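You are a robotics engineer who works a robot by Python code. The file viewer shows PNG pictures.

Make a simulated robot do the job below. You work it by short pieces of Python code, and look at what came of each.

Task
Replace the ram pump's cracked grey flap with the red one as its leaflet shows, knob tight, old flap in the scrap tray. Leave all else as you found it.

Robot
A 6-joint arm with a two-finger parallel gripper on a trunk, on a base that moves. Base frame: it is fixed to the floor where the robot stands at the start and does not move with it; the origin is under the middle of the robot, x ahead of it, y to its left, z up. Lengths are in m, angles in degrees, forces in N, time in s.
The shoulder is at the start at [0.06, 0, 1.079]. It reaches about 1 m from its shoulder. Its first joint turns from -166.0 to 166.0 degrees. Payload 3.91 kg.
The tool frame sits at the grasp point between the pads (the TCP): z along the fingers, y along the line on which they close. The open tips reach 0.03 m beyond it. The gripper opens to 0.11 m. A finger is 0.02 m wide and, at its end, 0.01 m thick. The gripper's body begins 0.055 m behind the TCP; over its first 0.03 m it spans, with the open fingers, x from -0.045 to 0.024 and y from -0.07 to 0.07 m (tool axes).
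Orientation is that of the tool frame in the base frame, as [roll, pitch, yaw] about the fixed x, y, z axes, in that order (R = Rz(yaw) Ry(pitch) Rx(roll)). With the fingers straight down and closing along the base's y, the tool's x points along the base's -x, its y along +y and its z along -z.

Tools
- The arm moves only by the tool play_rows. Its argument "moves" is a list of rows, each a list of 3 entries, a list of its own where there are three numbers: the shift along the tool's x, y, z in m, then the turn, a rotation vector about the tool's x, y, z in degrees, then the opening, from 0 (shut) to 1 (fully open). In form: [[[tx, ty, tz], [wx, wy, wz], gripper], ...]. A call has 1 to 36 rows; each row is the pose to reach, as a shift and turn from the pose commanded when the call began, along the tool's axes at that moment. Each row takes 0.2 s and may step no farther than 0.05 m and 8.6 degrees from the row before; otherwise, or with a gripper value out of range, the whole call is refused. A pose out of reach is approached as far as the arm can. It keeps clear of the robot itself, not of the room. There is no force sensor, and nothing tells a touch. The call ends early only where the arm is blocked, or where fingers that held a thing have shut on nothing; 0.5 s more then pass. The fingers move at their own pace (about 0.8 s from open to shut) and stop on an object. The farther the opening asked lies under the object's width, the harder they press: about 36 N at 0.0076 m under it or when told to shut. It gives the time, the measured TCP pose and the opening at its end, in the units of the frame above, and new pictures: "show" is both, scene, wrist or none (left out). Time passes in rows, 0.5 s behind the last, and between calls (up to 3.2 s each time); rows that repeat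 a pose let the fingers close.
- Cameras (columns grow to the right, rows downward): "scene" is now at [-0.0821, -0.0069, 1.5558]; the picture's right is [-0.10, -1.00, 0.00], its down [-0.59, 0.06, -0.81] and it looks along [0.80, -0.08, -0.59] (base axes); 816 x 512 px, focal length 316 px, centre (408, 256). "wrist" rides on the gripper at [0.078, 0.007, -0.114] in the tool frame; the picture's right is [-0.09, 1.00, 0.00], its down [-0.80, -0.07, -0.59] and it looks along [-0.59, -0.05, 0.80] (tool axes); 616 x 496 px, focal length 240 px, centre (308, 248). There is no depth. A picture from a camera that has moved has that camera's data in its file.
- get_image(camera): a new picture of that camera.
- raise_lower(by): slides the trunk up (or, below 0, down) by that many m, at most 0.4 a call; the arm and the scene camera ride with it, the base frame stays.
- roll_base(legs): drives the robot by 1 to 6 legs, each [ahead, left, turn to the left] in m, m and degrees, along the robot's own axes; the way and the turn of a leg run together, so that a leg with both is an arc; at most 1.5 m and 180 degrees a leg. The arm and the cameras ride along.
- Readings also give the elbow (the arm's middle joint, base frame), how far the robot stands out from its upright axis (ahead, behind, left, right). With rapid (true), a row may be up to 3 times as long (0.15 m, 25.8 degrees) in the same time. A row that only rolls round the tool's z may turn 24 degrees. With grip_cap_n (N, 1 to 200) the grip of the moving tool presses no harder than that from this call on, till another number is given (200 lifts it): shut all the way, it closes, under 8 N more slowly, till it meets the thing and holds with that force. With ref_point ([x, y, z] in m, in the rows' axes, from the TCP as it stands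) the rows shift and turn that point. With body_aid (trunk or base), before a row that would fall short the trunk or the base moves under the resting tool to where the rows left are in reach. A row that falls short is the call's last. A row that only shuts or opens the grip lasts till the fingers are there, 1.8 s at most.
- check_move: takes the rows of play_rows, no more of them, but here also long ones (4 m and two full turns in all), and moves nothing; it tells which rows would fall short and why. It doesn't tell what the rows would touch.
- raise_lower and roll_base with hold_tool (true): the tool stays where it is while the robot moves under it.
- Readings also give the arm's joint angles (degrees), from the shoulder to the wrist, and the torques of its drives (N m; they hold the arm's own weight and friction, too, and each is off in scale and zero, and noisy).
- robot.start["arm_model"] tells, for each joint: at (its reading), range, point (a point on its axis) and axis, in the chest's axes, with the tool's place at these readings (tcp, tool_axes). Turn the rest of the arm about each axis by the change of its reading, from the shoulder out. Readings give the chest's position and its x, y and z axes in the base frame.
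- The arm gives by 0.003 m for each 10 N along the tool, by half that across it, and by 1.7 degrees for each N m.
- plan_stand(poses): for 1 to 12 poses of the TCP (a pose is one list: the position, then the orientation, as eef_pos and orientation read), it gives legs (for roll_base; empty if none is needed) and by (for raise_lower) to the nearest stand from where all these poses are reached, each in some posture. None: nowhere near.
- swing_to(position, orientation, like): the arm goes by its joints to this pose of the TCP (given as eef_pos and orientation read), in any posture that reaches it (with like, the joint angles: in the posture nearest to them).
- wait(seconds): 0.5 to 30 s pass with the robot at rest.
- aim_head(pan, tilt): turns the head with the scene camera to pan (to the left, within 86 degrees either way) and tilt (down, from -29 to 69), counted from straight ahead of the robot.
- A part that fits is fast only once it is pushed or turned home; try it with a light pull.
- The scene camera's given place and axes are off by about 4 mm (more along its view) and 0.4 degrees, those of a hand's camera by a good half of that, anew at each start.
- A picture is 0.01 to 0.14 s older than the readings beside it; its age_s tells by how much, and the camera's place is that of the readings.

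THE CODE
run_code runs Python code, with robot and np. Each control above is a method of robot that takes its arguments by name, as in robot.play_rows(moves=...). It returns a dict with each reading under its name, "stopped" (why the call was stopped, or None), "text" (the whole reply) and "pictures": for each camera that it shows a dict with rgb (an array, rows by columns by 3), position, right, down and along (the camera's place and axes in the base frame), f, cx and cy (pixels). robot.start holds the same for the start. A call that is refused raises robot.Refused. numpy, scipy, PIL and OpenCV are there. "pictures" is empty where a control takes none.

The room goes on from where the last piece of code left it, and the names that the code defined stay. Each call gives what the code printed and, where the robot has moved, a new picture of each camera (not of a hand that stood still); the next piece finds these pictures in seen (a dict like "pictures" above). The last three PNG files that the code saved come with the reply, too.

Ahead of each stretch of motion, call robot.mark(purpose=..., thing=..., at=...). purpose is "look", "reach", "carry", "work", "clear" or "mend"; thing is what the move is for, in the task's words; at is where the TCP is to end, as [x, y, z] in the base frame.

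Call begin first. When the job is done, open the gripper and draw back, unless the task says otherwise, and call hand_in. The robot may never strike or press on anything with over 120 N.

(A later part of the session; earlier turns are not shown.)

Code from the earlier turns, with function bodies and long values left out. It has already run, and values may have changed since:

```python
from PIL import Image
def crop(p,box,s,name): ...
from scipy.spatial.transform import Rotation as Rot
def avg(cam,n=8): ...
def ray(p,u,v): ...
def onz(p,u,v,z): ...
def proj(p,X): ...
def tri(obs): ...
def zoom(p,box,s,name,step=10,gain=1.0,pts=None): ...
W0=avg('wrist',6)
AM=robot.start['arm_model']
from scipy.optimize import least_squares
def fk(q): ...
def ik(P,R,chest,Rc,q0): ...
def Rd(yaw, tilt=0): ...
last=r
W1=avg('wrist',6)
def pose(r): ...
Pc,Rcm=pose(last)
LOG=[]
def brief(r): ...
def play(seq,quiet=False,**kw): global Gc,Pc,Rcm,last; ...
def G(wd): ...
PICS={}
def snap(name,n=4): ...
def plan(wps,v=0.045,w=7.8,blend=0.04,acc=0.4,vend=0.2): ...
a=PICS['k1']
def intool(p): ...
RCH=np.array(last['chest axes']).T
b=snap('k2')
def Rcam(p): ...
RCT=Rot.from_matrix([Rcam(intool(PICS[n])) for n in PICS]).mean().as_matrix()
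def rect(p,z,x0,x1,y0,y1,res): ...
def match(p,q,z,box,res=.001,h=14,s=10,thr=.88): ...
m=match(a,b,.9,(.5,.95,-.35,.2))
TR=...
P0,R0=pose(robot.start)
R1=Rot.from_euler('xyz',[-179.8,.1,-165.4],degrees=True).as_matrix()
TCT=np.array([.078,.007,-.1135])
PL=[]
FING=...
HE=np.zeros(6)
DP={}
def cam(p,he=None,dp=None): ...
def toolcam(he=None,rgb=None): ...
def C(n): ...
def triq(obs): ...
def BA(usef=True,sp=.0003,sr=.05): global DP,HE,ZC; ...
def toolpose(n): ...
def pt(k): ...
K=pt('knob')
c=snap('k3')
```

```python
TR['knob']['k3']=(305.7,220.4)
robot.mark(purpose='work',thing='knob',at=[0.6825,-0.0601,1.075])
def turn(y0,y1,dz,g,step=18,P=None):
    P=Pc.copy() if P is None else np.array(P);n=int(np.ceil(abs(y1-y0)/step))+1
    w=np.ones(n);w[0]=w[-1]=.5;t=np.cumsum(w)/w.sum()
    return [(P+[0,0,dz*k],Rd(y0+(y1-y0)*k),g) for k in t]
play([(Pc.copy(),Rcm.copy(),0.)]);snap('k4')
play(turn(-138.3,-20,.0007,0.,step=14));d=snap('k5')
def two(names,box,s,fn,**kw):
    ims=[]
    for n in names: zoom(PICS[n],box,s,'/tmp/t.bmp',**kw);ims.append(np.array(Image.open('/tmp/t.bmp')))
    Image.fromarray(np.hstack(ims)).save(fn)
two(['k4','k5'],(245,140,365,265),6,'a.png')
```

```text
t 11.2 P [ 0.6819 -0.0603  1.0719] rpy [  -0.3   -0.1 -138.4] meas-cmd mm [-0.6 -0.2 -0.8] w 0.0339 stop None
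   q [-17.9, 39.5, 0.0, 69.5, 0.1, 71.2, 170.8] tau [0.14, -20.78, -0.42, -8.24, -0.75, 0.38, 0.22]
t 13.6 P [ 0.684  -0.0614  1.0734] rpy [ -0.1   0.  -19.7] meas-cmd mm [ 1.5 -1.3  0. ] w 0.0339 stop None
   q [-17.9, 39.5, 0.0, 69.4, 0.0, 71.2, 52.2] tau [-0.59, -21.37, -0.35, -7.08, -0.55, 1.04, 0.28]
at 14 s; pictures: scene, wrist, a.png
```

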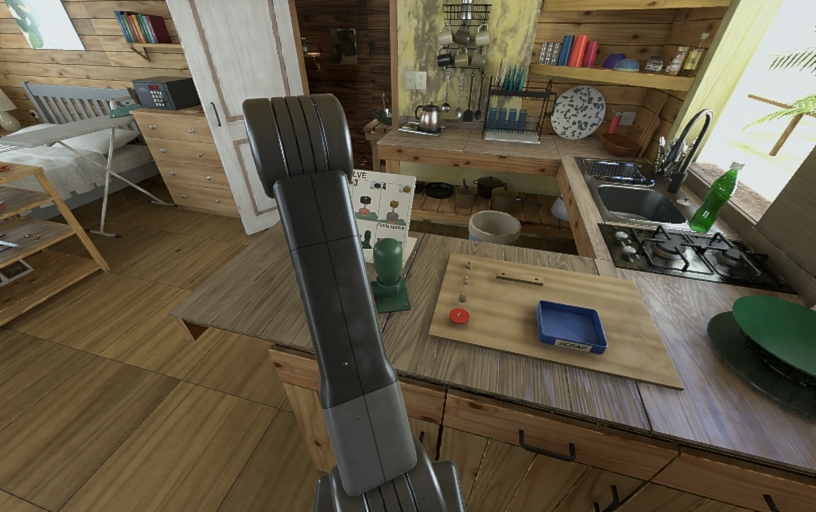

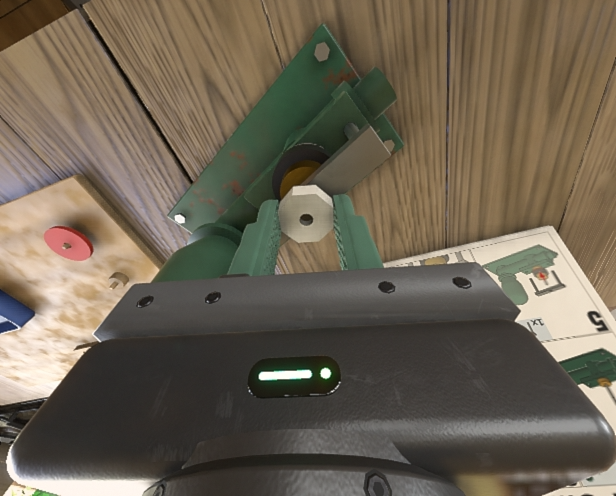

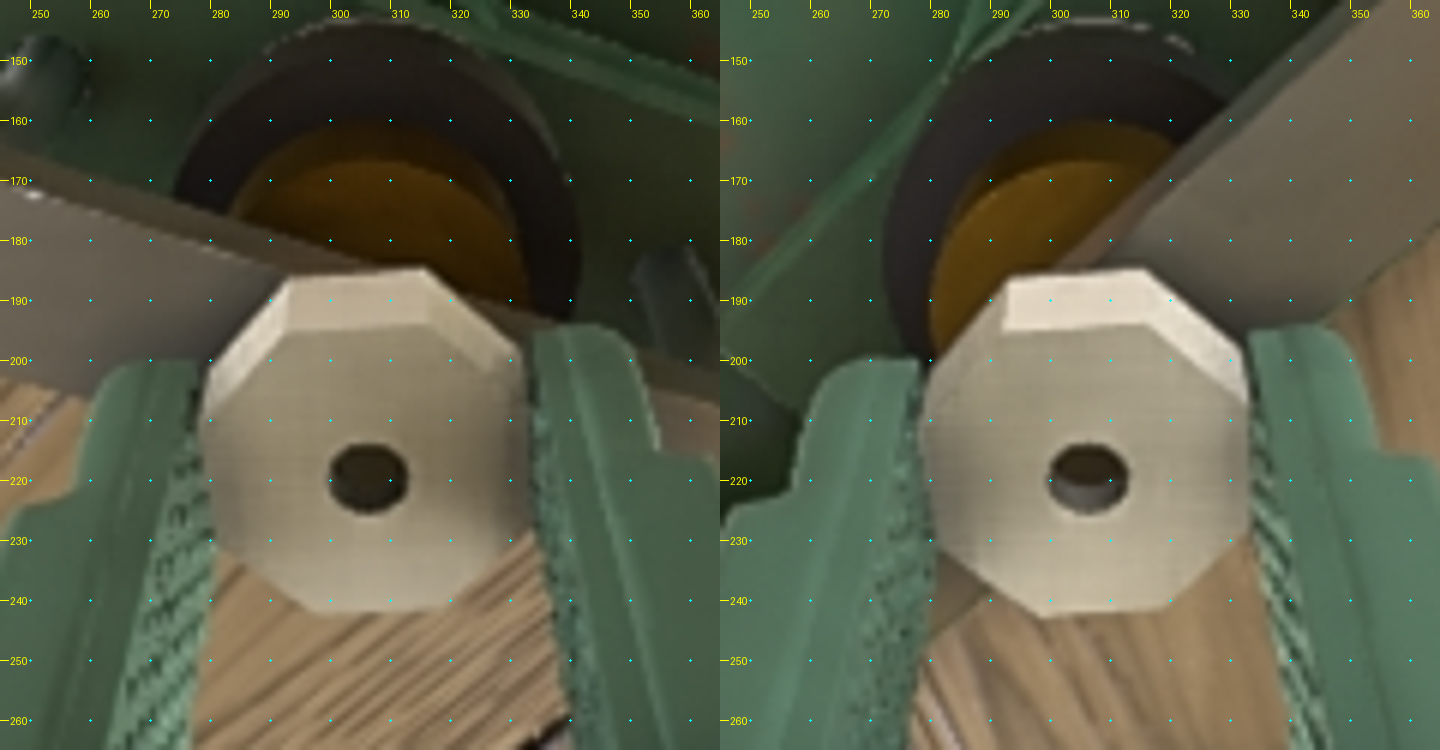

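```python
def jac(q,off=0.02):
    R=np.eye(3);t=np.zeros(3);ax=[];ps=[]
    for i in range(7):
        a=np.array(AM['axis'][i])
        if not a.any(): continue
        a=a/np.linalg.norm(a);c=np.array(AM['point'][i]);ax.append(RCH@R@a);ps.append(RCH@(R@c+t))
        Ri=Rot.from_rotvec(a*np.radians(q[i]-AM['at'][i])).as_matrix();t=t+R@(c-Ri@c);R=R@Ri
    p=RCH@(R@(np.array(AM['tcp'])+off*np.array(AM['tool_axes'][2]))+t)
    return np.array([np.cross(a,p-c) for a,c in zip(ax,ps)]),np.array(ax),ps
def force(r,r0):
    J,A,_=jac(r['joint angles']);dt=(np.array(r['joint torques'])-r0['joint torques'])[[0,1,3,4,5,6]]
    w=1/np.array([.5,.5,.3,.1,.1,.1]);F=np.linalg.lstsq(J*w[:,None],-dt*w,rcond=None)[0]
    return np.round(F,1),round(dt[5],2)   # force on the hand, wrist torque
free_k=LOG[2][2]
print([force(l[2],free_k) for l in LOG[3:]])
play(turn(-20,200,.0015,0.,step=20));snap('k6');print(force(last,free_k))
two(['k5','k6'],(245,140,365,265),6,'a.png')
```

```text
[(array([0.3, 1.1, 0.2]), np.float64(0.04)), (array([ 3.4,  1.8, -0.5]), np.float64(0.1))]
t 16.3 P [ 0.6827 -0.0596  1.0735] rpy [   0.    -0.1 -159.6] meas-cmd mm [ 0.2  0.5 -1.4] w 0.0338 stop None
   q [-18.0, 39.2, 0.0, 69.7, 0.1, 71.0, -167.8] tau [-1.25, -23.05, -0.31, -7.59, -0.95, 0.91, 0.3]
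(array([ 2.8,  2.2, -2.9]), np.float64(0.12))
at 16 s; pictures: scene, wrist, a.png
```

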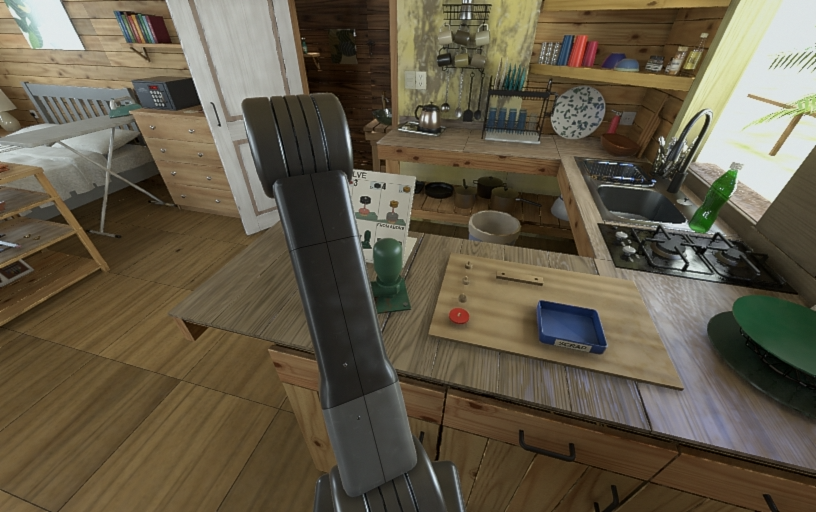

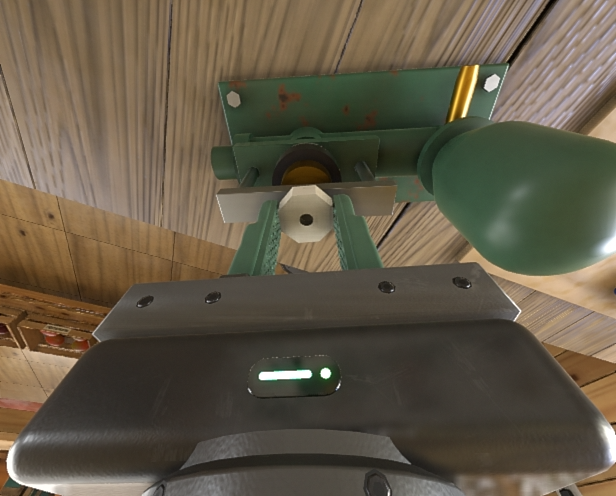

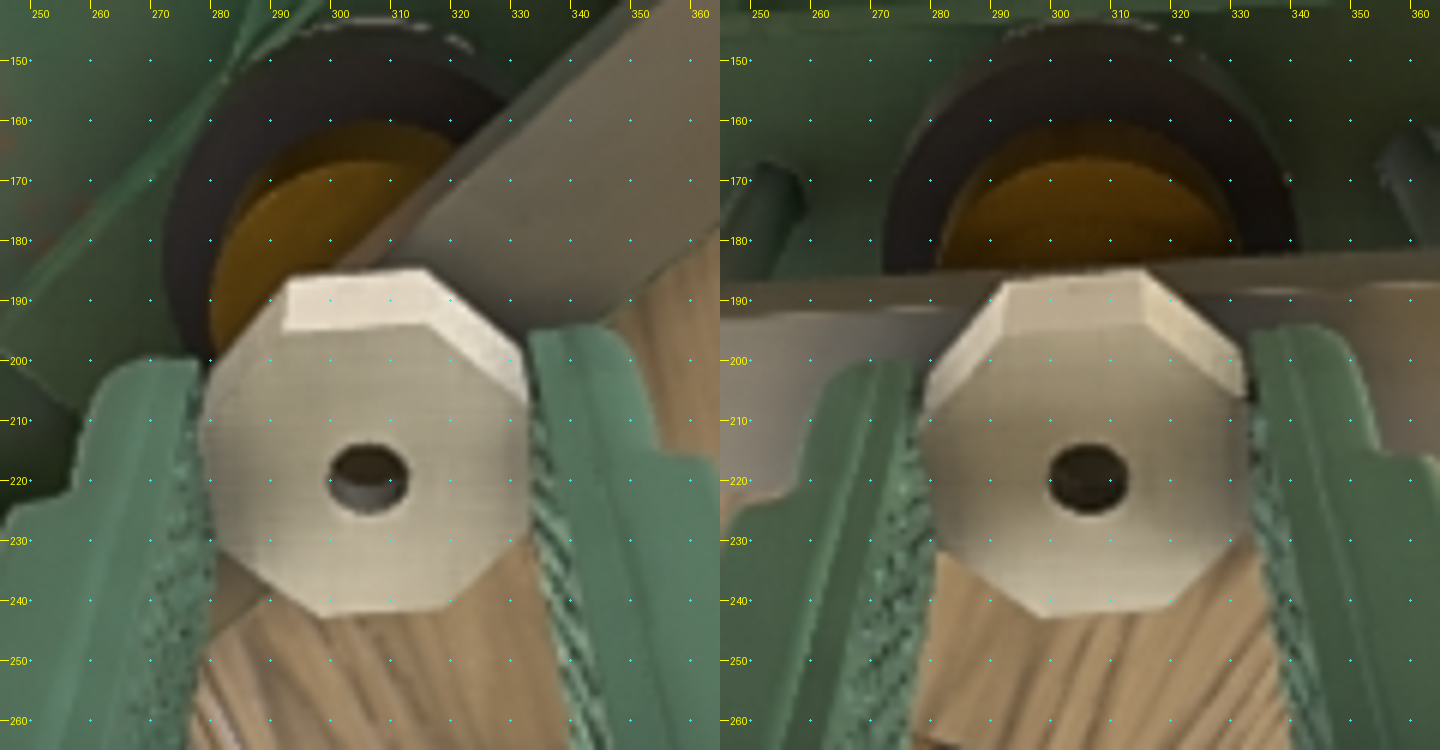

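```python
play([(Pc+[0,0,.0015],Rcm.copy(),0.),(Pc+[0,0,.003],Rcm.copy(),0.)]);snap('k7');print(force(last,free_k))
for n in ['k3','k4','k5','k6','k7']: print(n,toolpose(n)[0],PICS[n]['Pc'])
two(['k6','k7'],(245,140,365,265),6,'a.png')
```

```text
t 16.8 P [ 0.6827 -0.0596  1.0735] rpy [  -0.1    0.  -159.9] meas-cmd mm [ 0.2  0.5 -4.4] w 0.0338 stop None
   q [-17.9, 39.2, 0.0, 69.6, 0.1, 71.1, -167.7] tau [-0.42, -26.11, -0.63, -10.63, -1.12, 0.55, 0.32]
(array([ 1.5,  0.8, -8.8]), np.float64(0.14))
k3 [ 0.6833 -0.0604  1.0726] [ 0.6825 -0.0601  1.0727]
k4 [ 0.6837 -0.0602  1.0728] [ 0.6825 -0.0601  1.0727]
k5 [ 0.6836 -0.0596  1.0723] [ 0.6825 -0.0601  1.0734]
k6 [ 0.6828 -0.0609  1.0739] [ 0.6825 -0.0601  1.0749]
k7 [ 0.6827 -0.0609  1.074 ] [ 0.6825 -0.0601  1.0779]
at 17 s; pictures: scene, wrist, a.png
```

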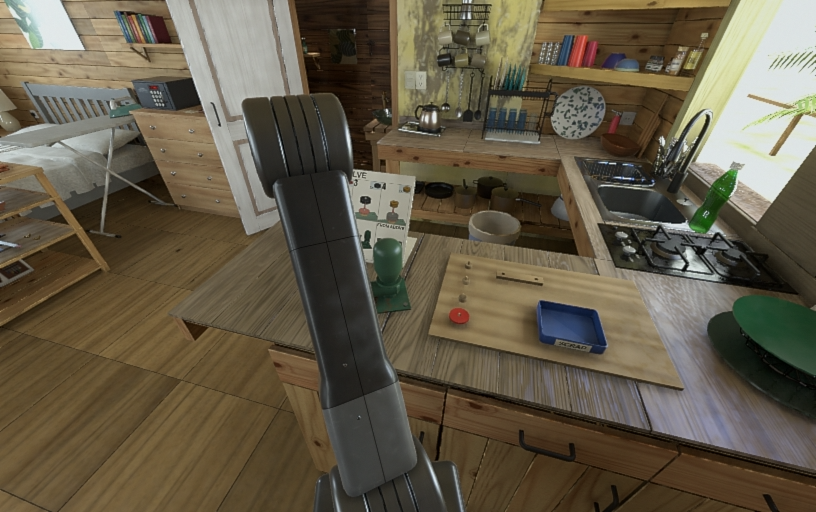

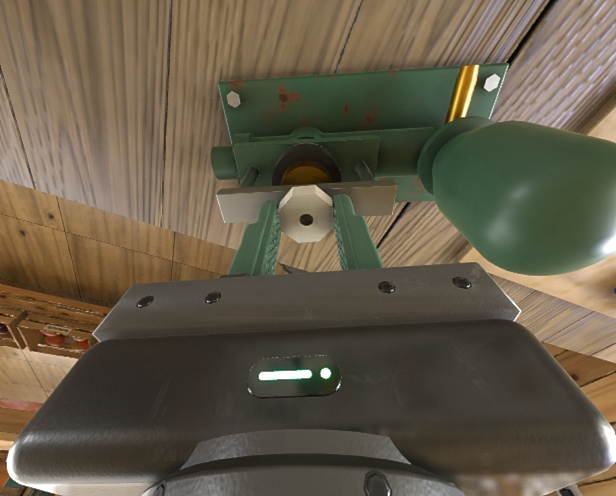

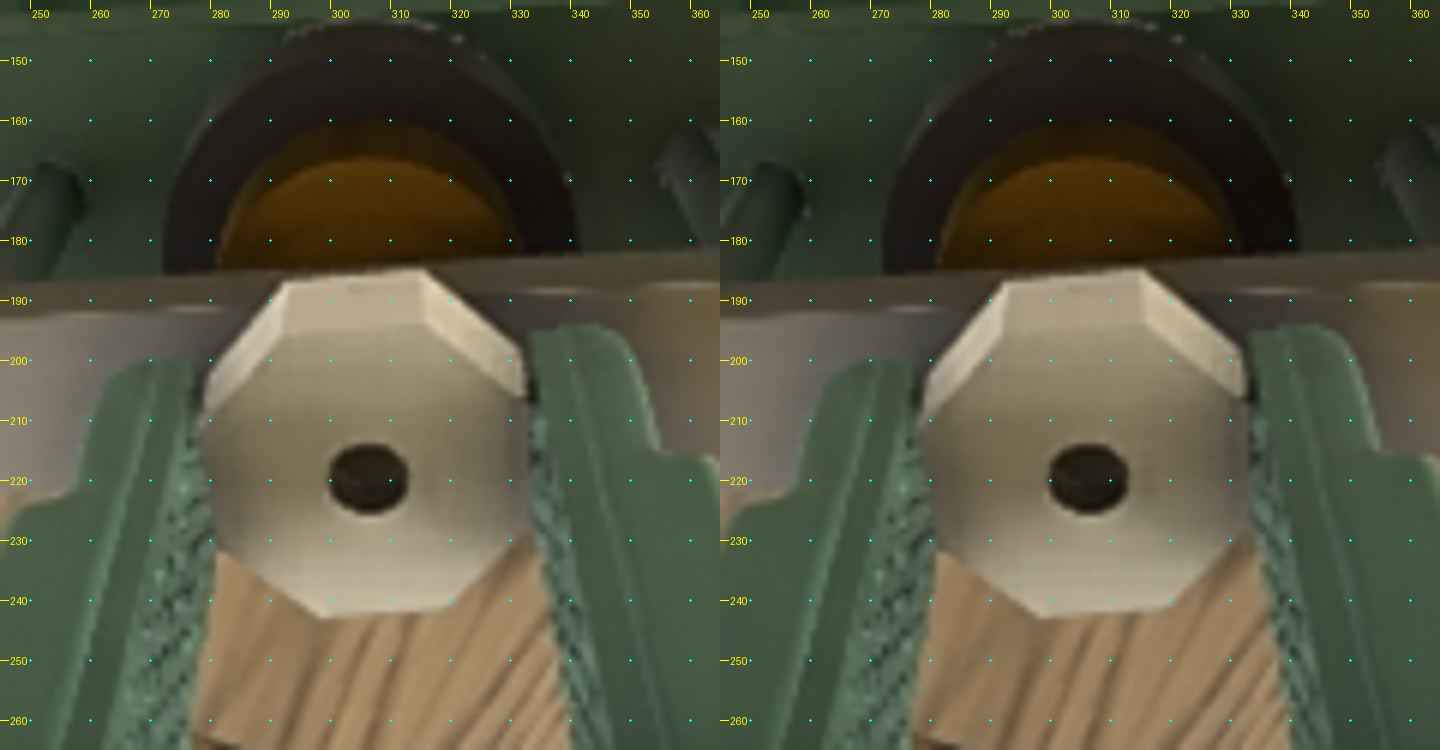

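```python
KX=np.array([0.6828,-0.0601])
P=np.r_[KX,1.0740]
seq=[(P,Rd(200),G(.047))]*3+turn(200,-115,0,G(.047),step=23,P=P)+[(P,Rd(-115),G(.047))]+[(P,Rd(-115),0.)]
play(seq);snap('k8');print(force(last,free_k))
total=338.3
for y0,y1,dz in [(-115,-10,.0028),(-10,95,.0004),(95,200,.0004)]:
    play(turn(y0,y1,dz,0.,step=21));total+=y1-y0;n='u%d'%total;snap(n);F=force(last,free_k);print(total,F,toolpose(n)[0],Pc)
    if F[0][2]>-2.5: break
two(['k8',n],(245,140,365,265),6,'a.png')
```

```text
t 21.7 P [ 0.6836 -0.0608  1.0732] rpy [  -0.4    0.1 -115.1] meas-cmd mm [ 0.8 -0.7 -0.8] w 0.0347 stop None
   q [-17.7, 39.4, 0.0, 69.4, 0.4, 71.2, 147.3] tau [-0.09, -20.75, -0.42, -8.28, -0.94, 0.32, 0.22]
(array([-0.3,  1.4,  0.2]), np.float64(0.04))
t 23.3 P [ 0.6852 -0.0597  1.0748] rpy [-0.3  0.2 -9.9] meas-cmd mm [ 2.4  0.4 -2. ] w 0.0347 stop None
   q [-18.0, 39.3, 0.0, 69.4, -0.2, 71.3, 42.5] tau [-1.27, -25.95, -0.34, -7.67, -0.7, 1.59, 0.22]
443.3 (array([ 6.4,  2.4, -7.4]), np.float64(0.04)) [ 0.6849 -0.06    1.0744] [ 0.6828 -0.0601  1.0768]
t 24.8 P [ 0.6836 -0.0591  1.0728] rpy [-0.1 -0.1 95.4] meas-cmd mm [ 0.8  1.  -4.4] w 0.0347 stop None
   q [-18.0, 39.1, 0.0, 69.7, 0.1, 70.9, -62.7] tau [0.72, -24.81, -0.42, -9.03, -1.38, 1.43, 0.19]
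548.3 (array([ 3.6,  4.4, -7.5]), np.float64(0.01)) [ 0.6842 -0.0571  1.0751] [ 0.6828 -0.0601  1.0772]
t 26.4 P [ 0.6823 -0.0598  1.0745] rpy [  -0.2   -0.1 -159.9] meas-cmd mm [-0.5  0.3 -3.1] w 0.0347 stop None
   q [-17.9, 39.2, 0.0, 69.6, 0.3, 71.3, -167.8] tau [1.14, -24.08, -0.57, -9.34, -1.37, 0.57, 0.35]
653.3 (array([ 0.3,  2.9, -5.1]), np.float64(0.17)) [ 0.682  -0.0589  1.0747] [ 0.6828 -0.0601  1.0776]
at 26 s; pictures: scene, wrist, a.png
```

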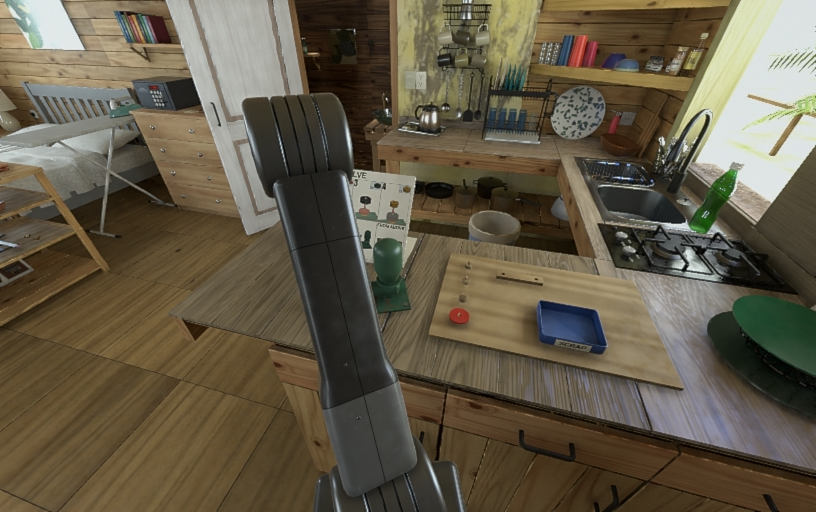

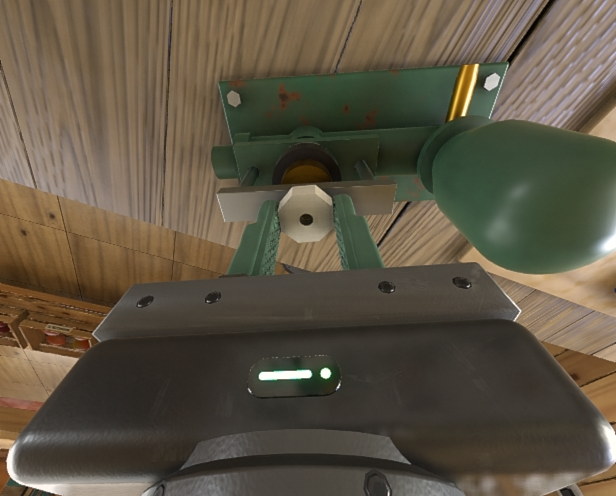

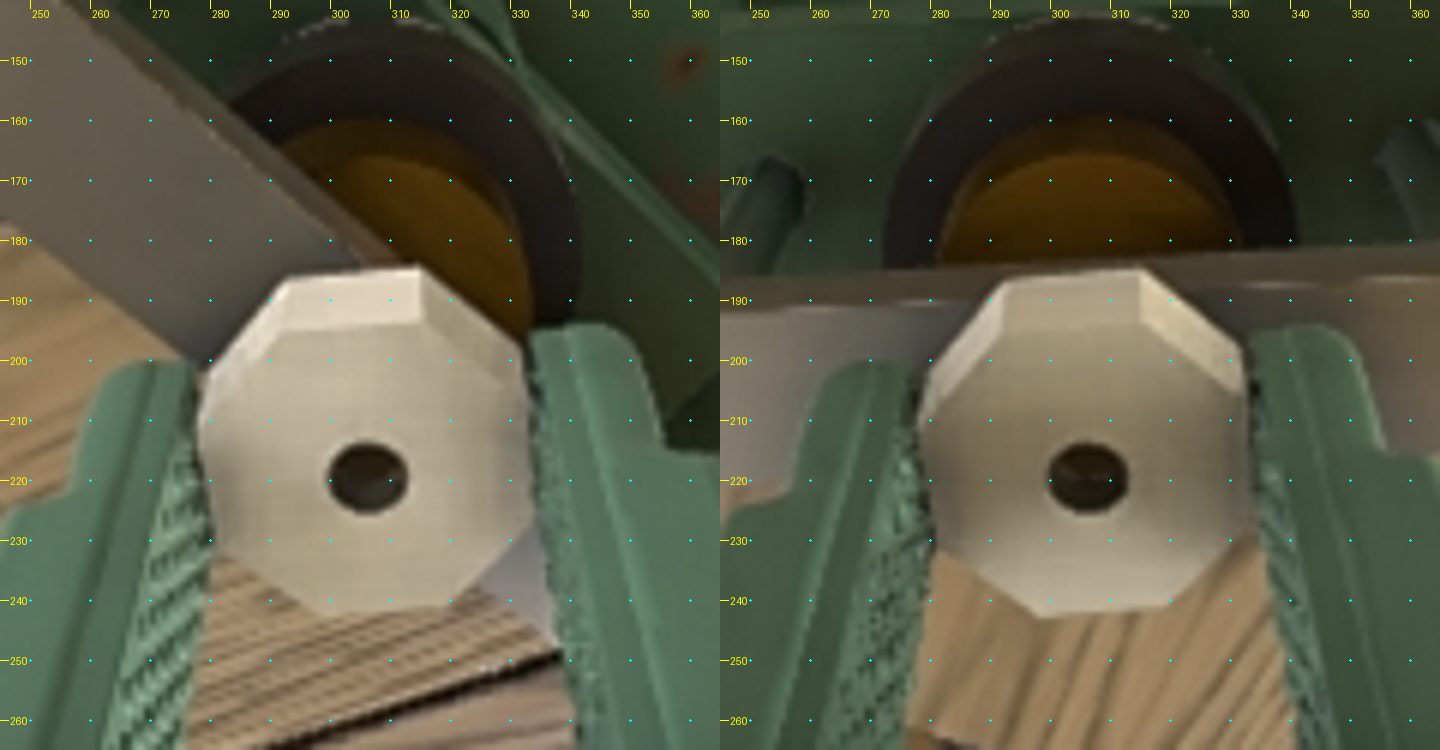

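```python
ST=np.array([0.6829,-0.0606]);UU=np.array([np.cos(np.radians(-71.7)),np.sin(np.radians(-71.7))]);NN=np.array([-UU[1],UU[0]])
BU=np.array([np.cos(np.radians(-5.7)),np.sin(np.radians(-5.7))]);BV=np.array([BU[1],-BU[0]])
BC=onz(C('k5'),77,175.5,.917)[:2];print(BC)
def region(X):
    d=X[:2]-ST;u,n=d@UU,d@NN;e=X[:2]-BC;p,q=e@BU,e@BV
    if -.105<u<.205 and abs(n)<.075: return -1
    if .015<p<.33 and .015<q<.55: return 1
    if -.09<p<.26 and -.55<q<-.02: return 0
    if -.09<p<-.02 and q>-.02: return 0
    return -1
PM={}
def addpair(n1,n2,box=(.45,.95,-.40,.25),z=None,lab=0,thr=.85):
    p,q=C(n1),C(n2);z=ZZ[lab] if z is None else z
    mm=[(u,v) for u,v in match(p,q,z,box,s=6,thr=thr) if region(onz(p,*u,z))==lab]
    if len(mm)>=4: PM[(n1,n2,lab)]=np.array(mm)[:80]
    return len(mm)
ZZ=np.array([.906,.917])
for n1,n2 in [('k1','k2'),('k2','k3'),('k3','k4'),('k1','k5'),('k4','k5'),('k4','k6'),('k2','k6'),('k6','k7'),('k1','k8'),('k4','k8'),('k5','k8'),('k5','u443'),('k1','u443'),('u443','u548'),('k5','u548'),('u548','u653'),('k6','u653'),('u548','k3'),('k1','u548')]: print(n1,n2,addpair(n1,n2),end='; ')
def onzv(p,uv,z):
    d=p['along']+np.outer(uv[:,0]-p['cx'],p['right'])/p['f']+np.outer(uv[:,1]-p['cy'],p['down'])/p['f']
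    return p['position']+d*((z-p['position'][2])/d[:,2])[:,None]
def BA(usef=True,sp=.0006,sr=.12,free=None,show=True):
    global HE,DP,ZZ
    alln=sorted({n for t in TR.values() for n in t}|{n for k in PM for n in k[:2]})
    names=alln if free is None else free
    g0=np.r_[HE,ZZ,.0095,.03];ng=10 if free is None else 0
    trs=[t for t in TR.values() if len(t)>1 and any(n in names for n in t)];pms={k:v for k,v in PM.items() if k[0] in names or k[1] in names}
    fixed={n:C(n) for n in alln if n not in names}
    def f(x):
        g=x[:10] if ng else g0;he=g[:6];cs=dict(fixed);cs.update({n:cam(PICS[n],he,x[ng+6*i:ng+6+6*i]) for i,n in enumerate(names)})
        r=[(x[ng:].reshape(-1,6)/([sp]*3+[np.radians(sr)]*3)).ravel()]
        if ng: r+=[he[:3]/[.002,.002,.004],he[3:]/np.radians(.3),(g[6:]-[.906,.917,.0098,.03])/[.02,.02,.0005,.001]]
        for t in trs:
            o=[(cs[n],uv) for n,uv in t.items()];X=triq(o);r+=[(proj(p,X)-uv)/.25 for p,uv in o]
        for (n1,n2,l),mm in pms.items():
            e=(proj(cs[n2],onzv(cs[n1],mm[:,0],g[6+l]))-mm[:,1])/.2;r.append((e/(1+(e*e).sum(1,keepdims=True)/2)**.4).ravel())
        if usef and ng:
            tc=toolcam(he);r+=[(proj(tc,[s*g[8],y,g[9]])-uv)/1. for uv,s,y in FING]
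        return np.concatenate(r)
    x0=np.concatenate([g0[:ng]]+[DP.get(n,np.zeros(6)) for n in names])
    s=least_squares(f,x0,x_scale=.001,max_nfev=15);x=s.x
    DP.update({n:x[ng+6*i:ng+6+6*i] for i,n in enumerate(names)})
    if ng:
        HE=x[:6];ZZ=x[6:8];sd=np.sqrt(np.diag(np.linalg.inv(s.jac.T@s.jac)))
        print('HE mm',HE[:3]*1e3,np.degrees(HE[3:]),'sd',sd[:3]*1e3,'z',x[6:10],sd[6],'cam in tool',toolcam()['position'])
    print('cost',round(s.cost,1),len(s.fun))
    if show:
        for n in names:
            P,R=toolpose(n);print('  ',n,np.round(DP[n][:3]*1e3,1),np.round(np.degrees(DP[n][3:]),2),'tool',P,'-cmd',np.round((P-PICS[n]['Pc'])*1e3,1),np.round(np.degrees(Rot.from_matrix(R@PICS[n]['Rc'].T).as_rotvec()),2))
        for k,t in TR.items():
            if any(t is x for x in trs): X,e=tri([(C(n),*uv) for n,uv in t.items()]);print(k,X,np.abs(e).max())
import time;t0=time.time()
BA(False,show=False);BA(True);print(time.time()-t0)
```

```text
[ 0.5952 -0.3056]
k1 k2 16; k2 k3 50; k3 k4 57; k1 k5 41; k4 k5 1; k4 k6 18; k2 k6 18; k6 k7 88; k1 k8 10; k4 k8 35; k5 k8 2; k5 u443 48; k1 u443 26; u443 u548 20; k5 u548 21; u548 u653 2; k6 u653 63; u548 k3 12; k1 u548 41; HE mm [1.0652 1.5284 3.6305] [-0.0005  0.0075 -0.0741] sd [0.4671 1.6533 2.3255] z [0.8959 0.917  0.0098 0.03  ] 0.0032511617837595523 cam in tool [ 0.0745  0.0078 -0.1115]
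cost 251.2 1210
HE mm [0.9    1.8211 5.2958] [ 0.0031  0.0183 -0.0968] sd [0.3819 0.6262 1.0943] z [0.8986 0.917  0.0095 0.03  ] 0.0015721779391214721 cam in tool [ 0.0733  0.0075 -0.1103]
cost 257.3 1226
   k1 [ 0.1  0.5 -1. ] [ 0.07 -0.07  0.01] tool [ 0.6562 -0.0544  1.1586] -cmd [ 1.2  0.6 -1.4] [0.3  0.11 0.38]
   k2 [ 0.  -0.8  0.1] [0.06 0.05 0.04] tool [ 0.6808 -0.0589  1.1064] -cmd [ 0.3 -0.4 -0.6] [ 0.22  0.03 -0.04]
   k3 [ 0.3  0.2 -0.4] [-0.08  0.03 -0.03] tool [ 0.6835 -0.0603  1.0724] -cmd [ 1.  -0.2 -0.3] [-0.05  0.29  0.21]
   k4 [-0.5  0.2 -0. ] [-0.07 -0.01  0.06] tool [ 0.6832 -0.0601  1.0728] -cmd [ 0.7 -0.   0.1] [-0.03  0.37 -0.13]
   k5 [ 0.5 -0.1  0.9] [-0.02 -0.06 -0.09] tool [ 0.6842 -0.0598  1.0733] -cmd [ 1.7  0.3 -0.1] [-0.13  0.1   0.17]
   k6 [-0.   0.8  0.2] [ 0.05 -0.01 -0.07] tool [ 0.6827 -0.0599  1.0741] -cmd [ 0.2  0.2 -0.8] [0.11 0.18 0.3 ]
   k7 [-0.1  0.8  0.2] [ 0.06 -0.03 -0.07] tool [ 0.6827 -0.0599  1.0741] -cmd [ 0.2  0.2 -3.8] [0.09 0.18 0.26]
   k8 [0.2 0.1 0.4] [0.09 0.04 0.07] tool [ 0.6834 -0.0608  1.0737] -cmd [ 0.6 -0.7 -0.3] [ 0.26  0.43 -0.17]
   u443 [-0.2  0.2 -0.2] [0.04 0.06 0.04] tool [ 0.6846 -0.0597  1.0742] -cmd [ 1.8  0.4 -2.6] [-0.29  0.13  0.21]
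   u548 [-0.7 -0.7 -0.4] [-0.06  0.05  0.05] tool [ 0.6833 -0.058   1.0746] -cmd [ 0.5  2.1 -2.6] [ 0.07 -0.08  0.39]
   u653 [ 0.4 -1.   0.2] [-0.04 -0.02  0.05] tool [ 0.6825 -0.06    1.0749] -cmd [-0.3  0.1 -2.7] [0.15 0.3  0.18]
knob [ 0.6833 -0.0601  1.0546] 0.0
b1 [ 0.6544 -0.0073  1.0368] 0.1
b2 [ 0.6748 -0.0005  1.0358] 0.0
b3 [ 0.7122 -0.1129  1.0363] 0.3
bolt [0.7131 0.023  0.9075] 0.0
3.987135410308838
at 26 s; pictures: none, as the robot has not moved
```

```python
KX=np.array([0.6829,-0.0599])
def stroke(z,refs=('u443','u548','u653')):
    global total
    P=np.r_[KX,z]
    seq=[(P,Rd(200),G(.047))]*3+turn(200,-115,0,G(.047),step=23,P=P)+[(P,Rd(-115),G(.047))]+[(P,Rd(-115),0.)]
    play(seq,quiet=True)
    for (y0,y1,dz),ref in zip([(-115,-10,.0028),(-10,95,.0004),(95,200,.0004)],refs):
        play(turn(y0,y1,dz,0.,step=21),quiet=True);total+=y1-y0;n='u%d'%total;snap(n);F=force(last,free_k)
        addpair(ref,n);BA(free=[n],show=False);dz=toolpose(n)[0][2]-Pc[2];print(total,F,toolpose(n)[0],dz,last['gripper_width'],last['stopped'])
        if dz>-.0012: return n,True
    return n,False
n,fr=stroke(1.0751);print(n,fr)
two(['u653',n],(245,140,365,265),6,'a.png')
```

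```text
cost 39.2 148
758.3 (array([ 6.9,  2.3, -5.5]), np.float64(0.11)) [ 0.6845 -0.0596  1.0758] -0.0020851634545626663 0.0347 None
cost 57.0 166
863.3 (array([ 3.6,  3.7, -3. ]), np.float64(0.01)) [ 0.6826 -0.058   1.0765] -0.001784183483963142 0.0347 None
cost 30.0 166
968.3 (array([ 0.1,  1.2, -5.6]), np.float64(0.08)) [ 0.6828 -0.0598  1.0767] -0.001985112881316642 0.0347 None
u968 False
at 36 s; pictures: scene, wrist, a.png
```

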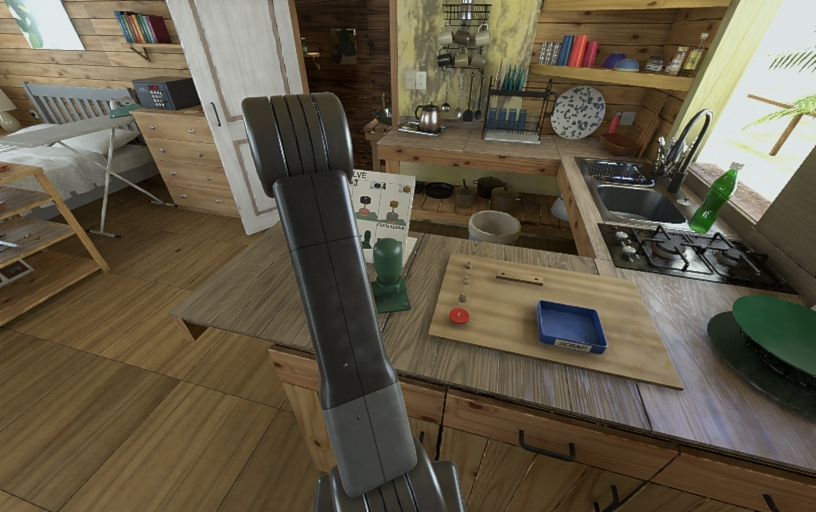

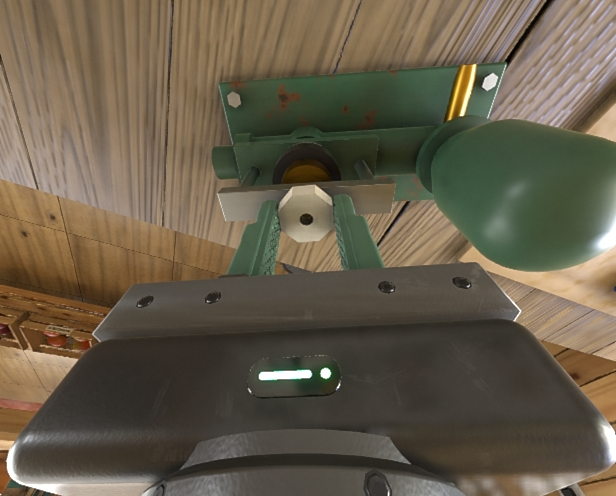

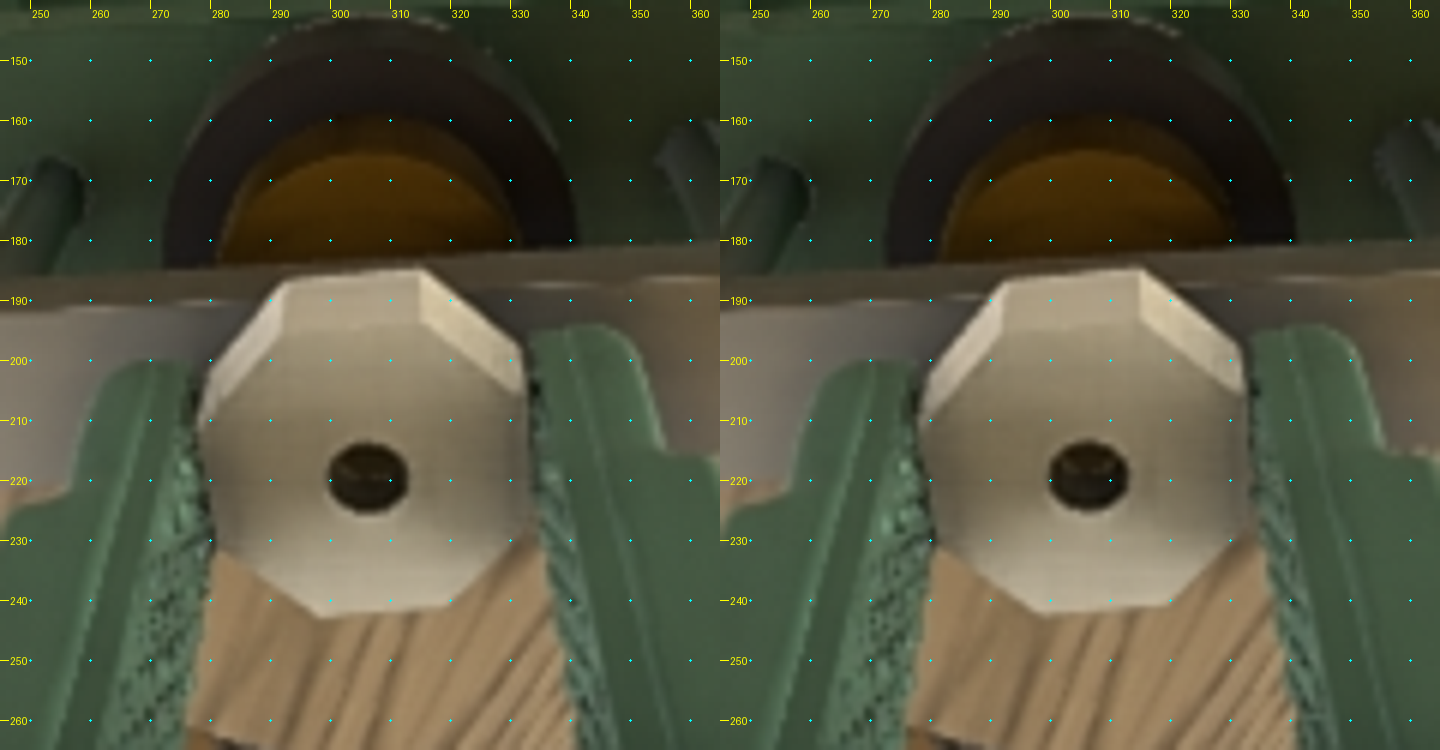

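```python
def stroke(z,refs=('u758','u863','u968')):
    global total
    P=np.r_[KX,z]
    seq=[(P,Rd(200),G(.047))]*3+turn(200,-115,0,G(.047),step=23,P=P)+[(P,Rd(-115),G(.047))]+[(P,Rd(-115),0.)]
    play(seq,quiet=True)
    for (y0,y1,dz),ref in zip([(-115,-10,.0035),(-10,95,.00045),(95,200,.00045)],refs):
        play(turn(y0,y1,dz,0.,step=21),quiet=True);total+=y1-y0;n='u%d'%total;snap(n);F=force(last,free_k)
        addpair(ref,n);BA(free=[n],show=False);dz=toolpose(n)[0][2]-Pc[2];print(total,F,toolpose(n)[0],dz,last['gripper_width'],last['stopped'])
        if dz>-.0014: return n,True
    return n,False
n,fr=stroke(1.0767);print(n,fr)
two(['u968',n],(245,140,365,265),6,'a.png')
```

```text
cost 30.5 114
1073.3 (array([ 6.5,  1.7, -6.9]), np.float64(-0.02)) [ 0.6849 -0.0597  1.0766] -0.003586786551974308 0.0337 None
cost 65.3 156
1178.3 (array([ 3.7,  3.2, -7. ]), np.float64(0.05)) [ 0.683  -0.0582  1.0772] -0.0034938655238432315 0.0337 None
cost 47.3 134
1283.3 (array([  0.5,   1.2, -12.4]), np.float64(0.04)) [ 0.6826 -0.0598  1.0776] -0.0034625899291949036 0.0337 None
u1283 False
at 46 s; pictures: scene, wrist, a.png
```

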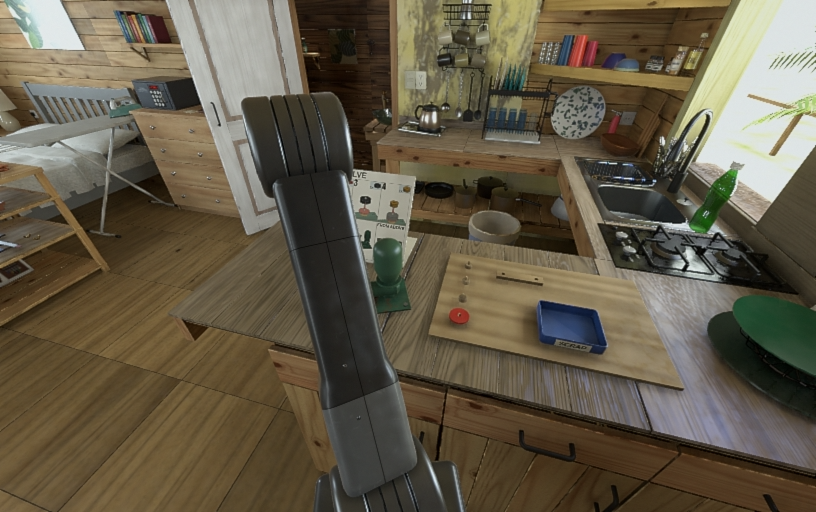

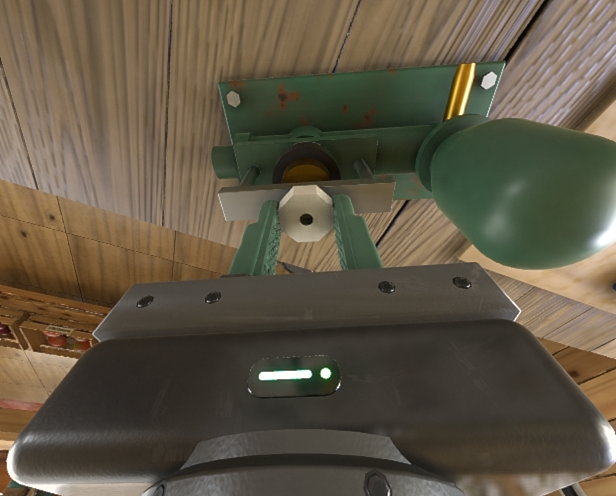

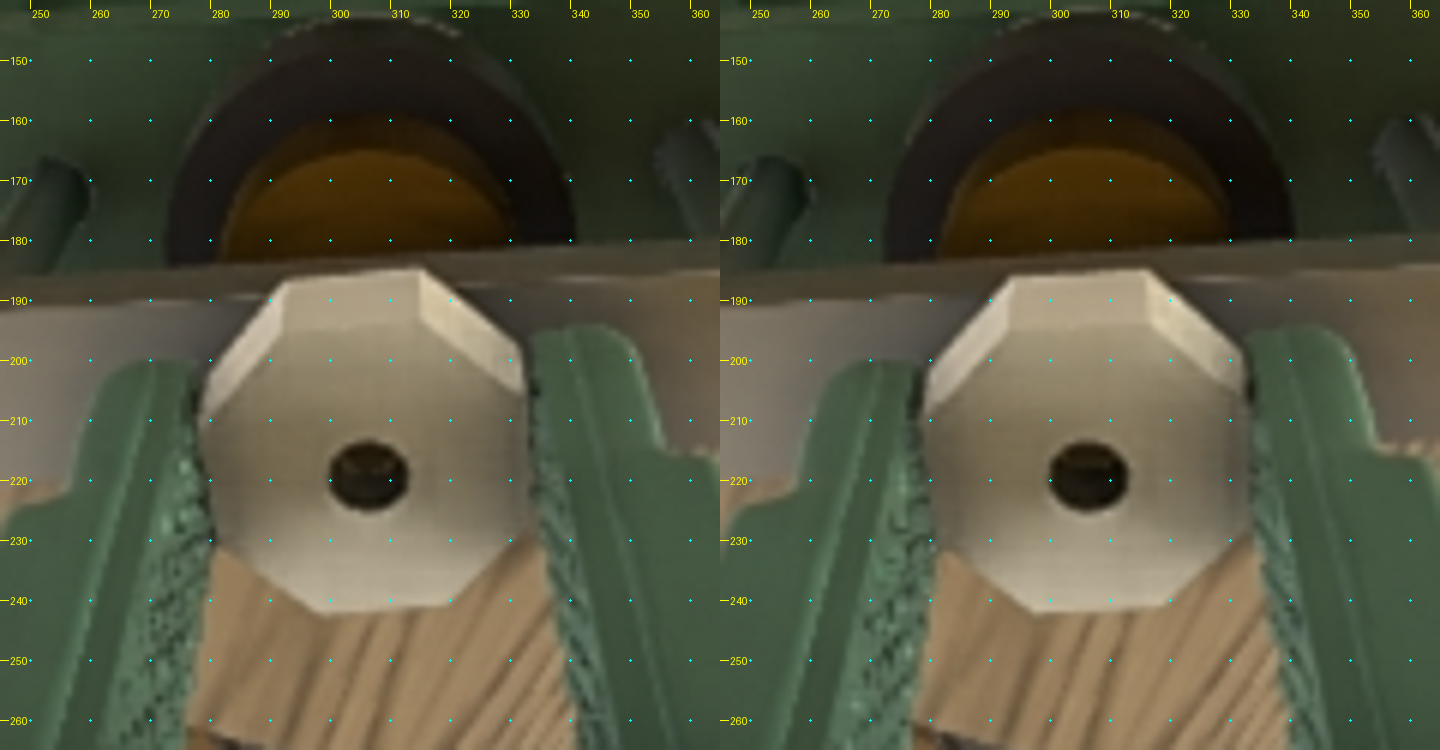

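```python
n,fr=stroke(1.0777);print(n,fr)
if not fr:
    n,fr=stroke(1.0788);print(n,fr)
two(['u1283',n],(245,140,365,265),6,'a.png')
two(['k5','u443','u758','u1073','u1388'],(292,205,320,235),10,'b.png',gain=1.6)
```

```text
cost 51.7 162
1388.3 (array([ 7.5,  1.4, -7.1]), np.float64(0.15)) [ 0.6846 -0.0597  1.0775] -0.003679365295749415 0.0339 None
cost 39.4 138
1493.3 (array([2.8, 4.3, 1.6]), np.float64(0.15)) [ 0.6826 -0.059   1.0821] 0.0004829768396732437 0.0339 None
u1493 True
at 54 s; pictures: scene, wrist, a.png, b.png
```

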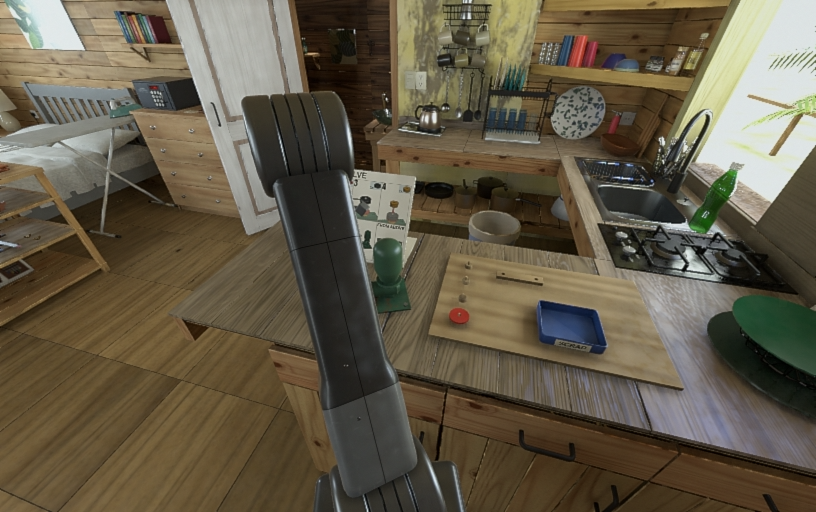

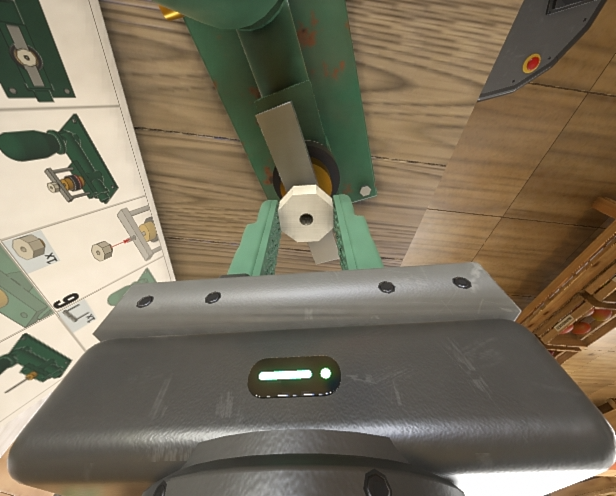

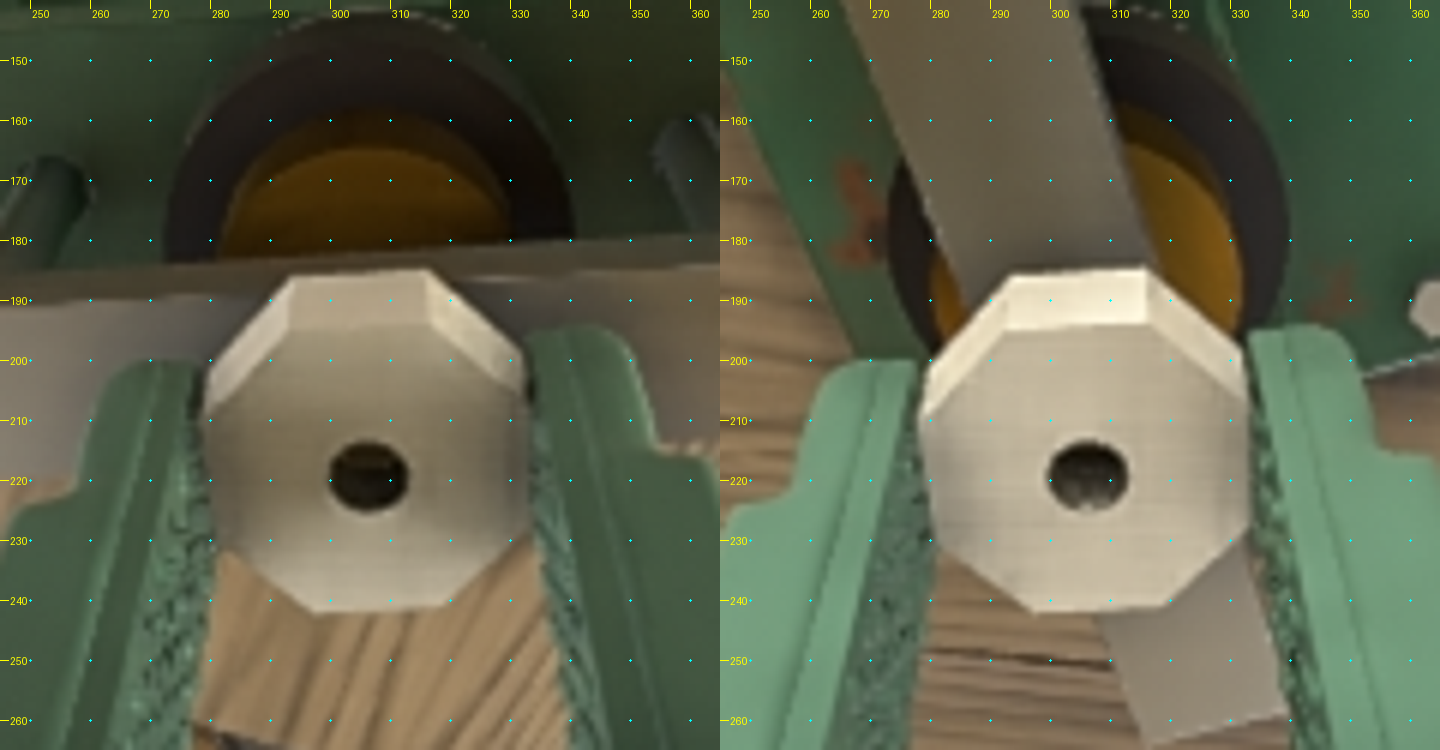

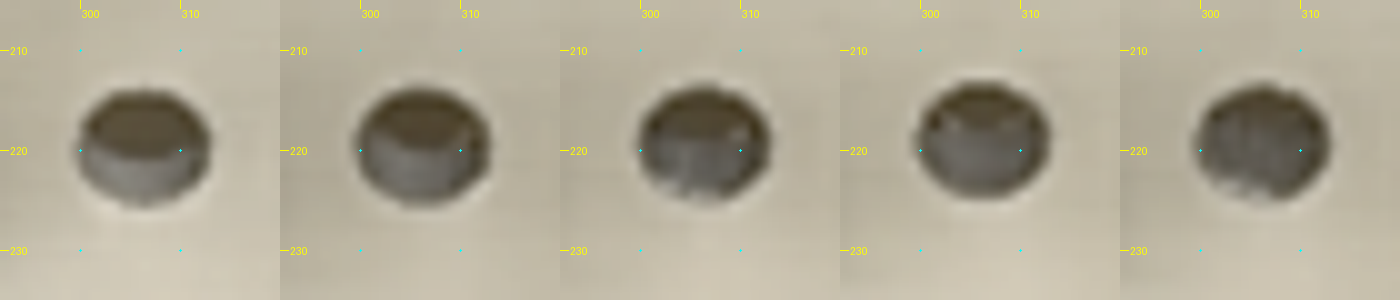

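```python
zoom(PICS['k5'],(0,165,160,345),7,'a.png');zoom(PICS['k2'],(390,150,616,370),6,'b.png');zoom(PICS['k8'],(390,130,616,370),5,'c.png')
```

```text
at 54 s; pictures: a.png, b.png, c.png
```

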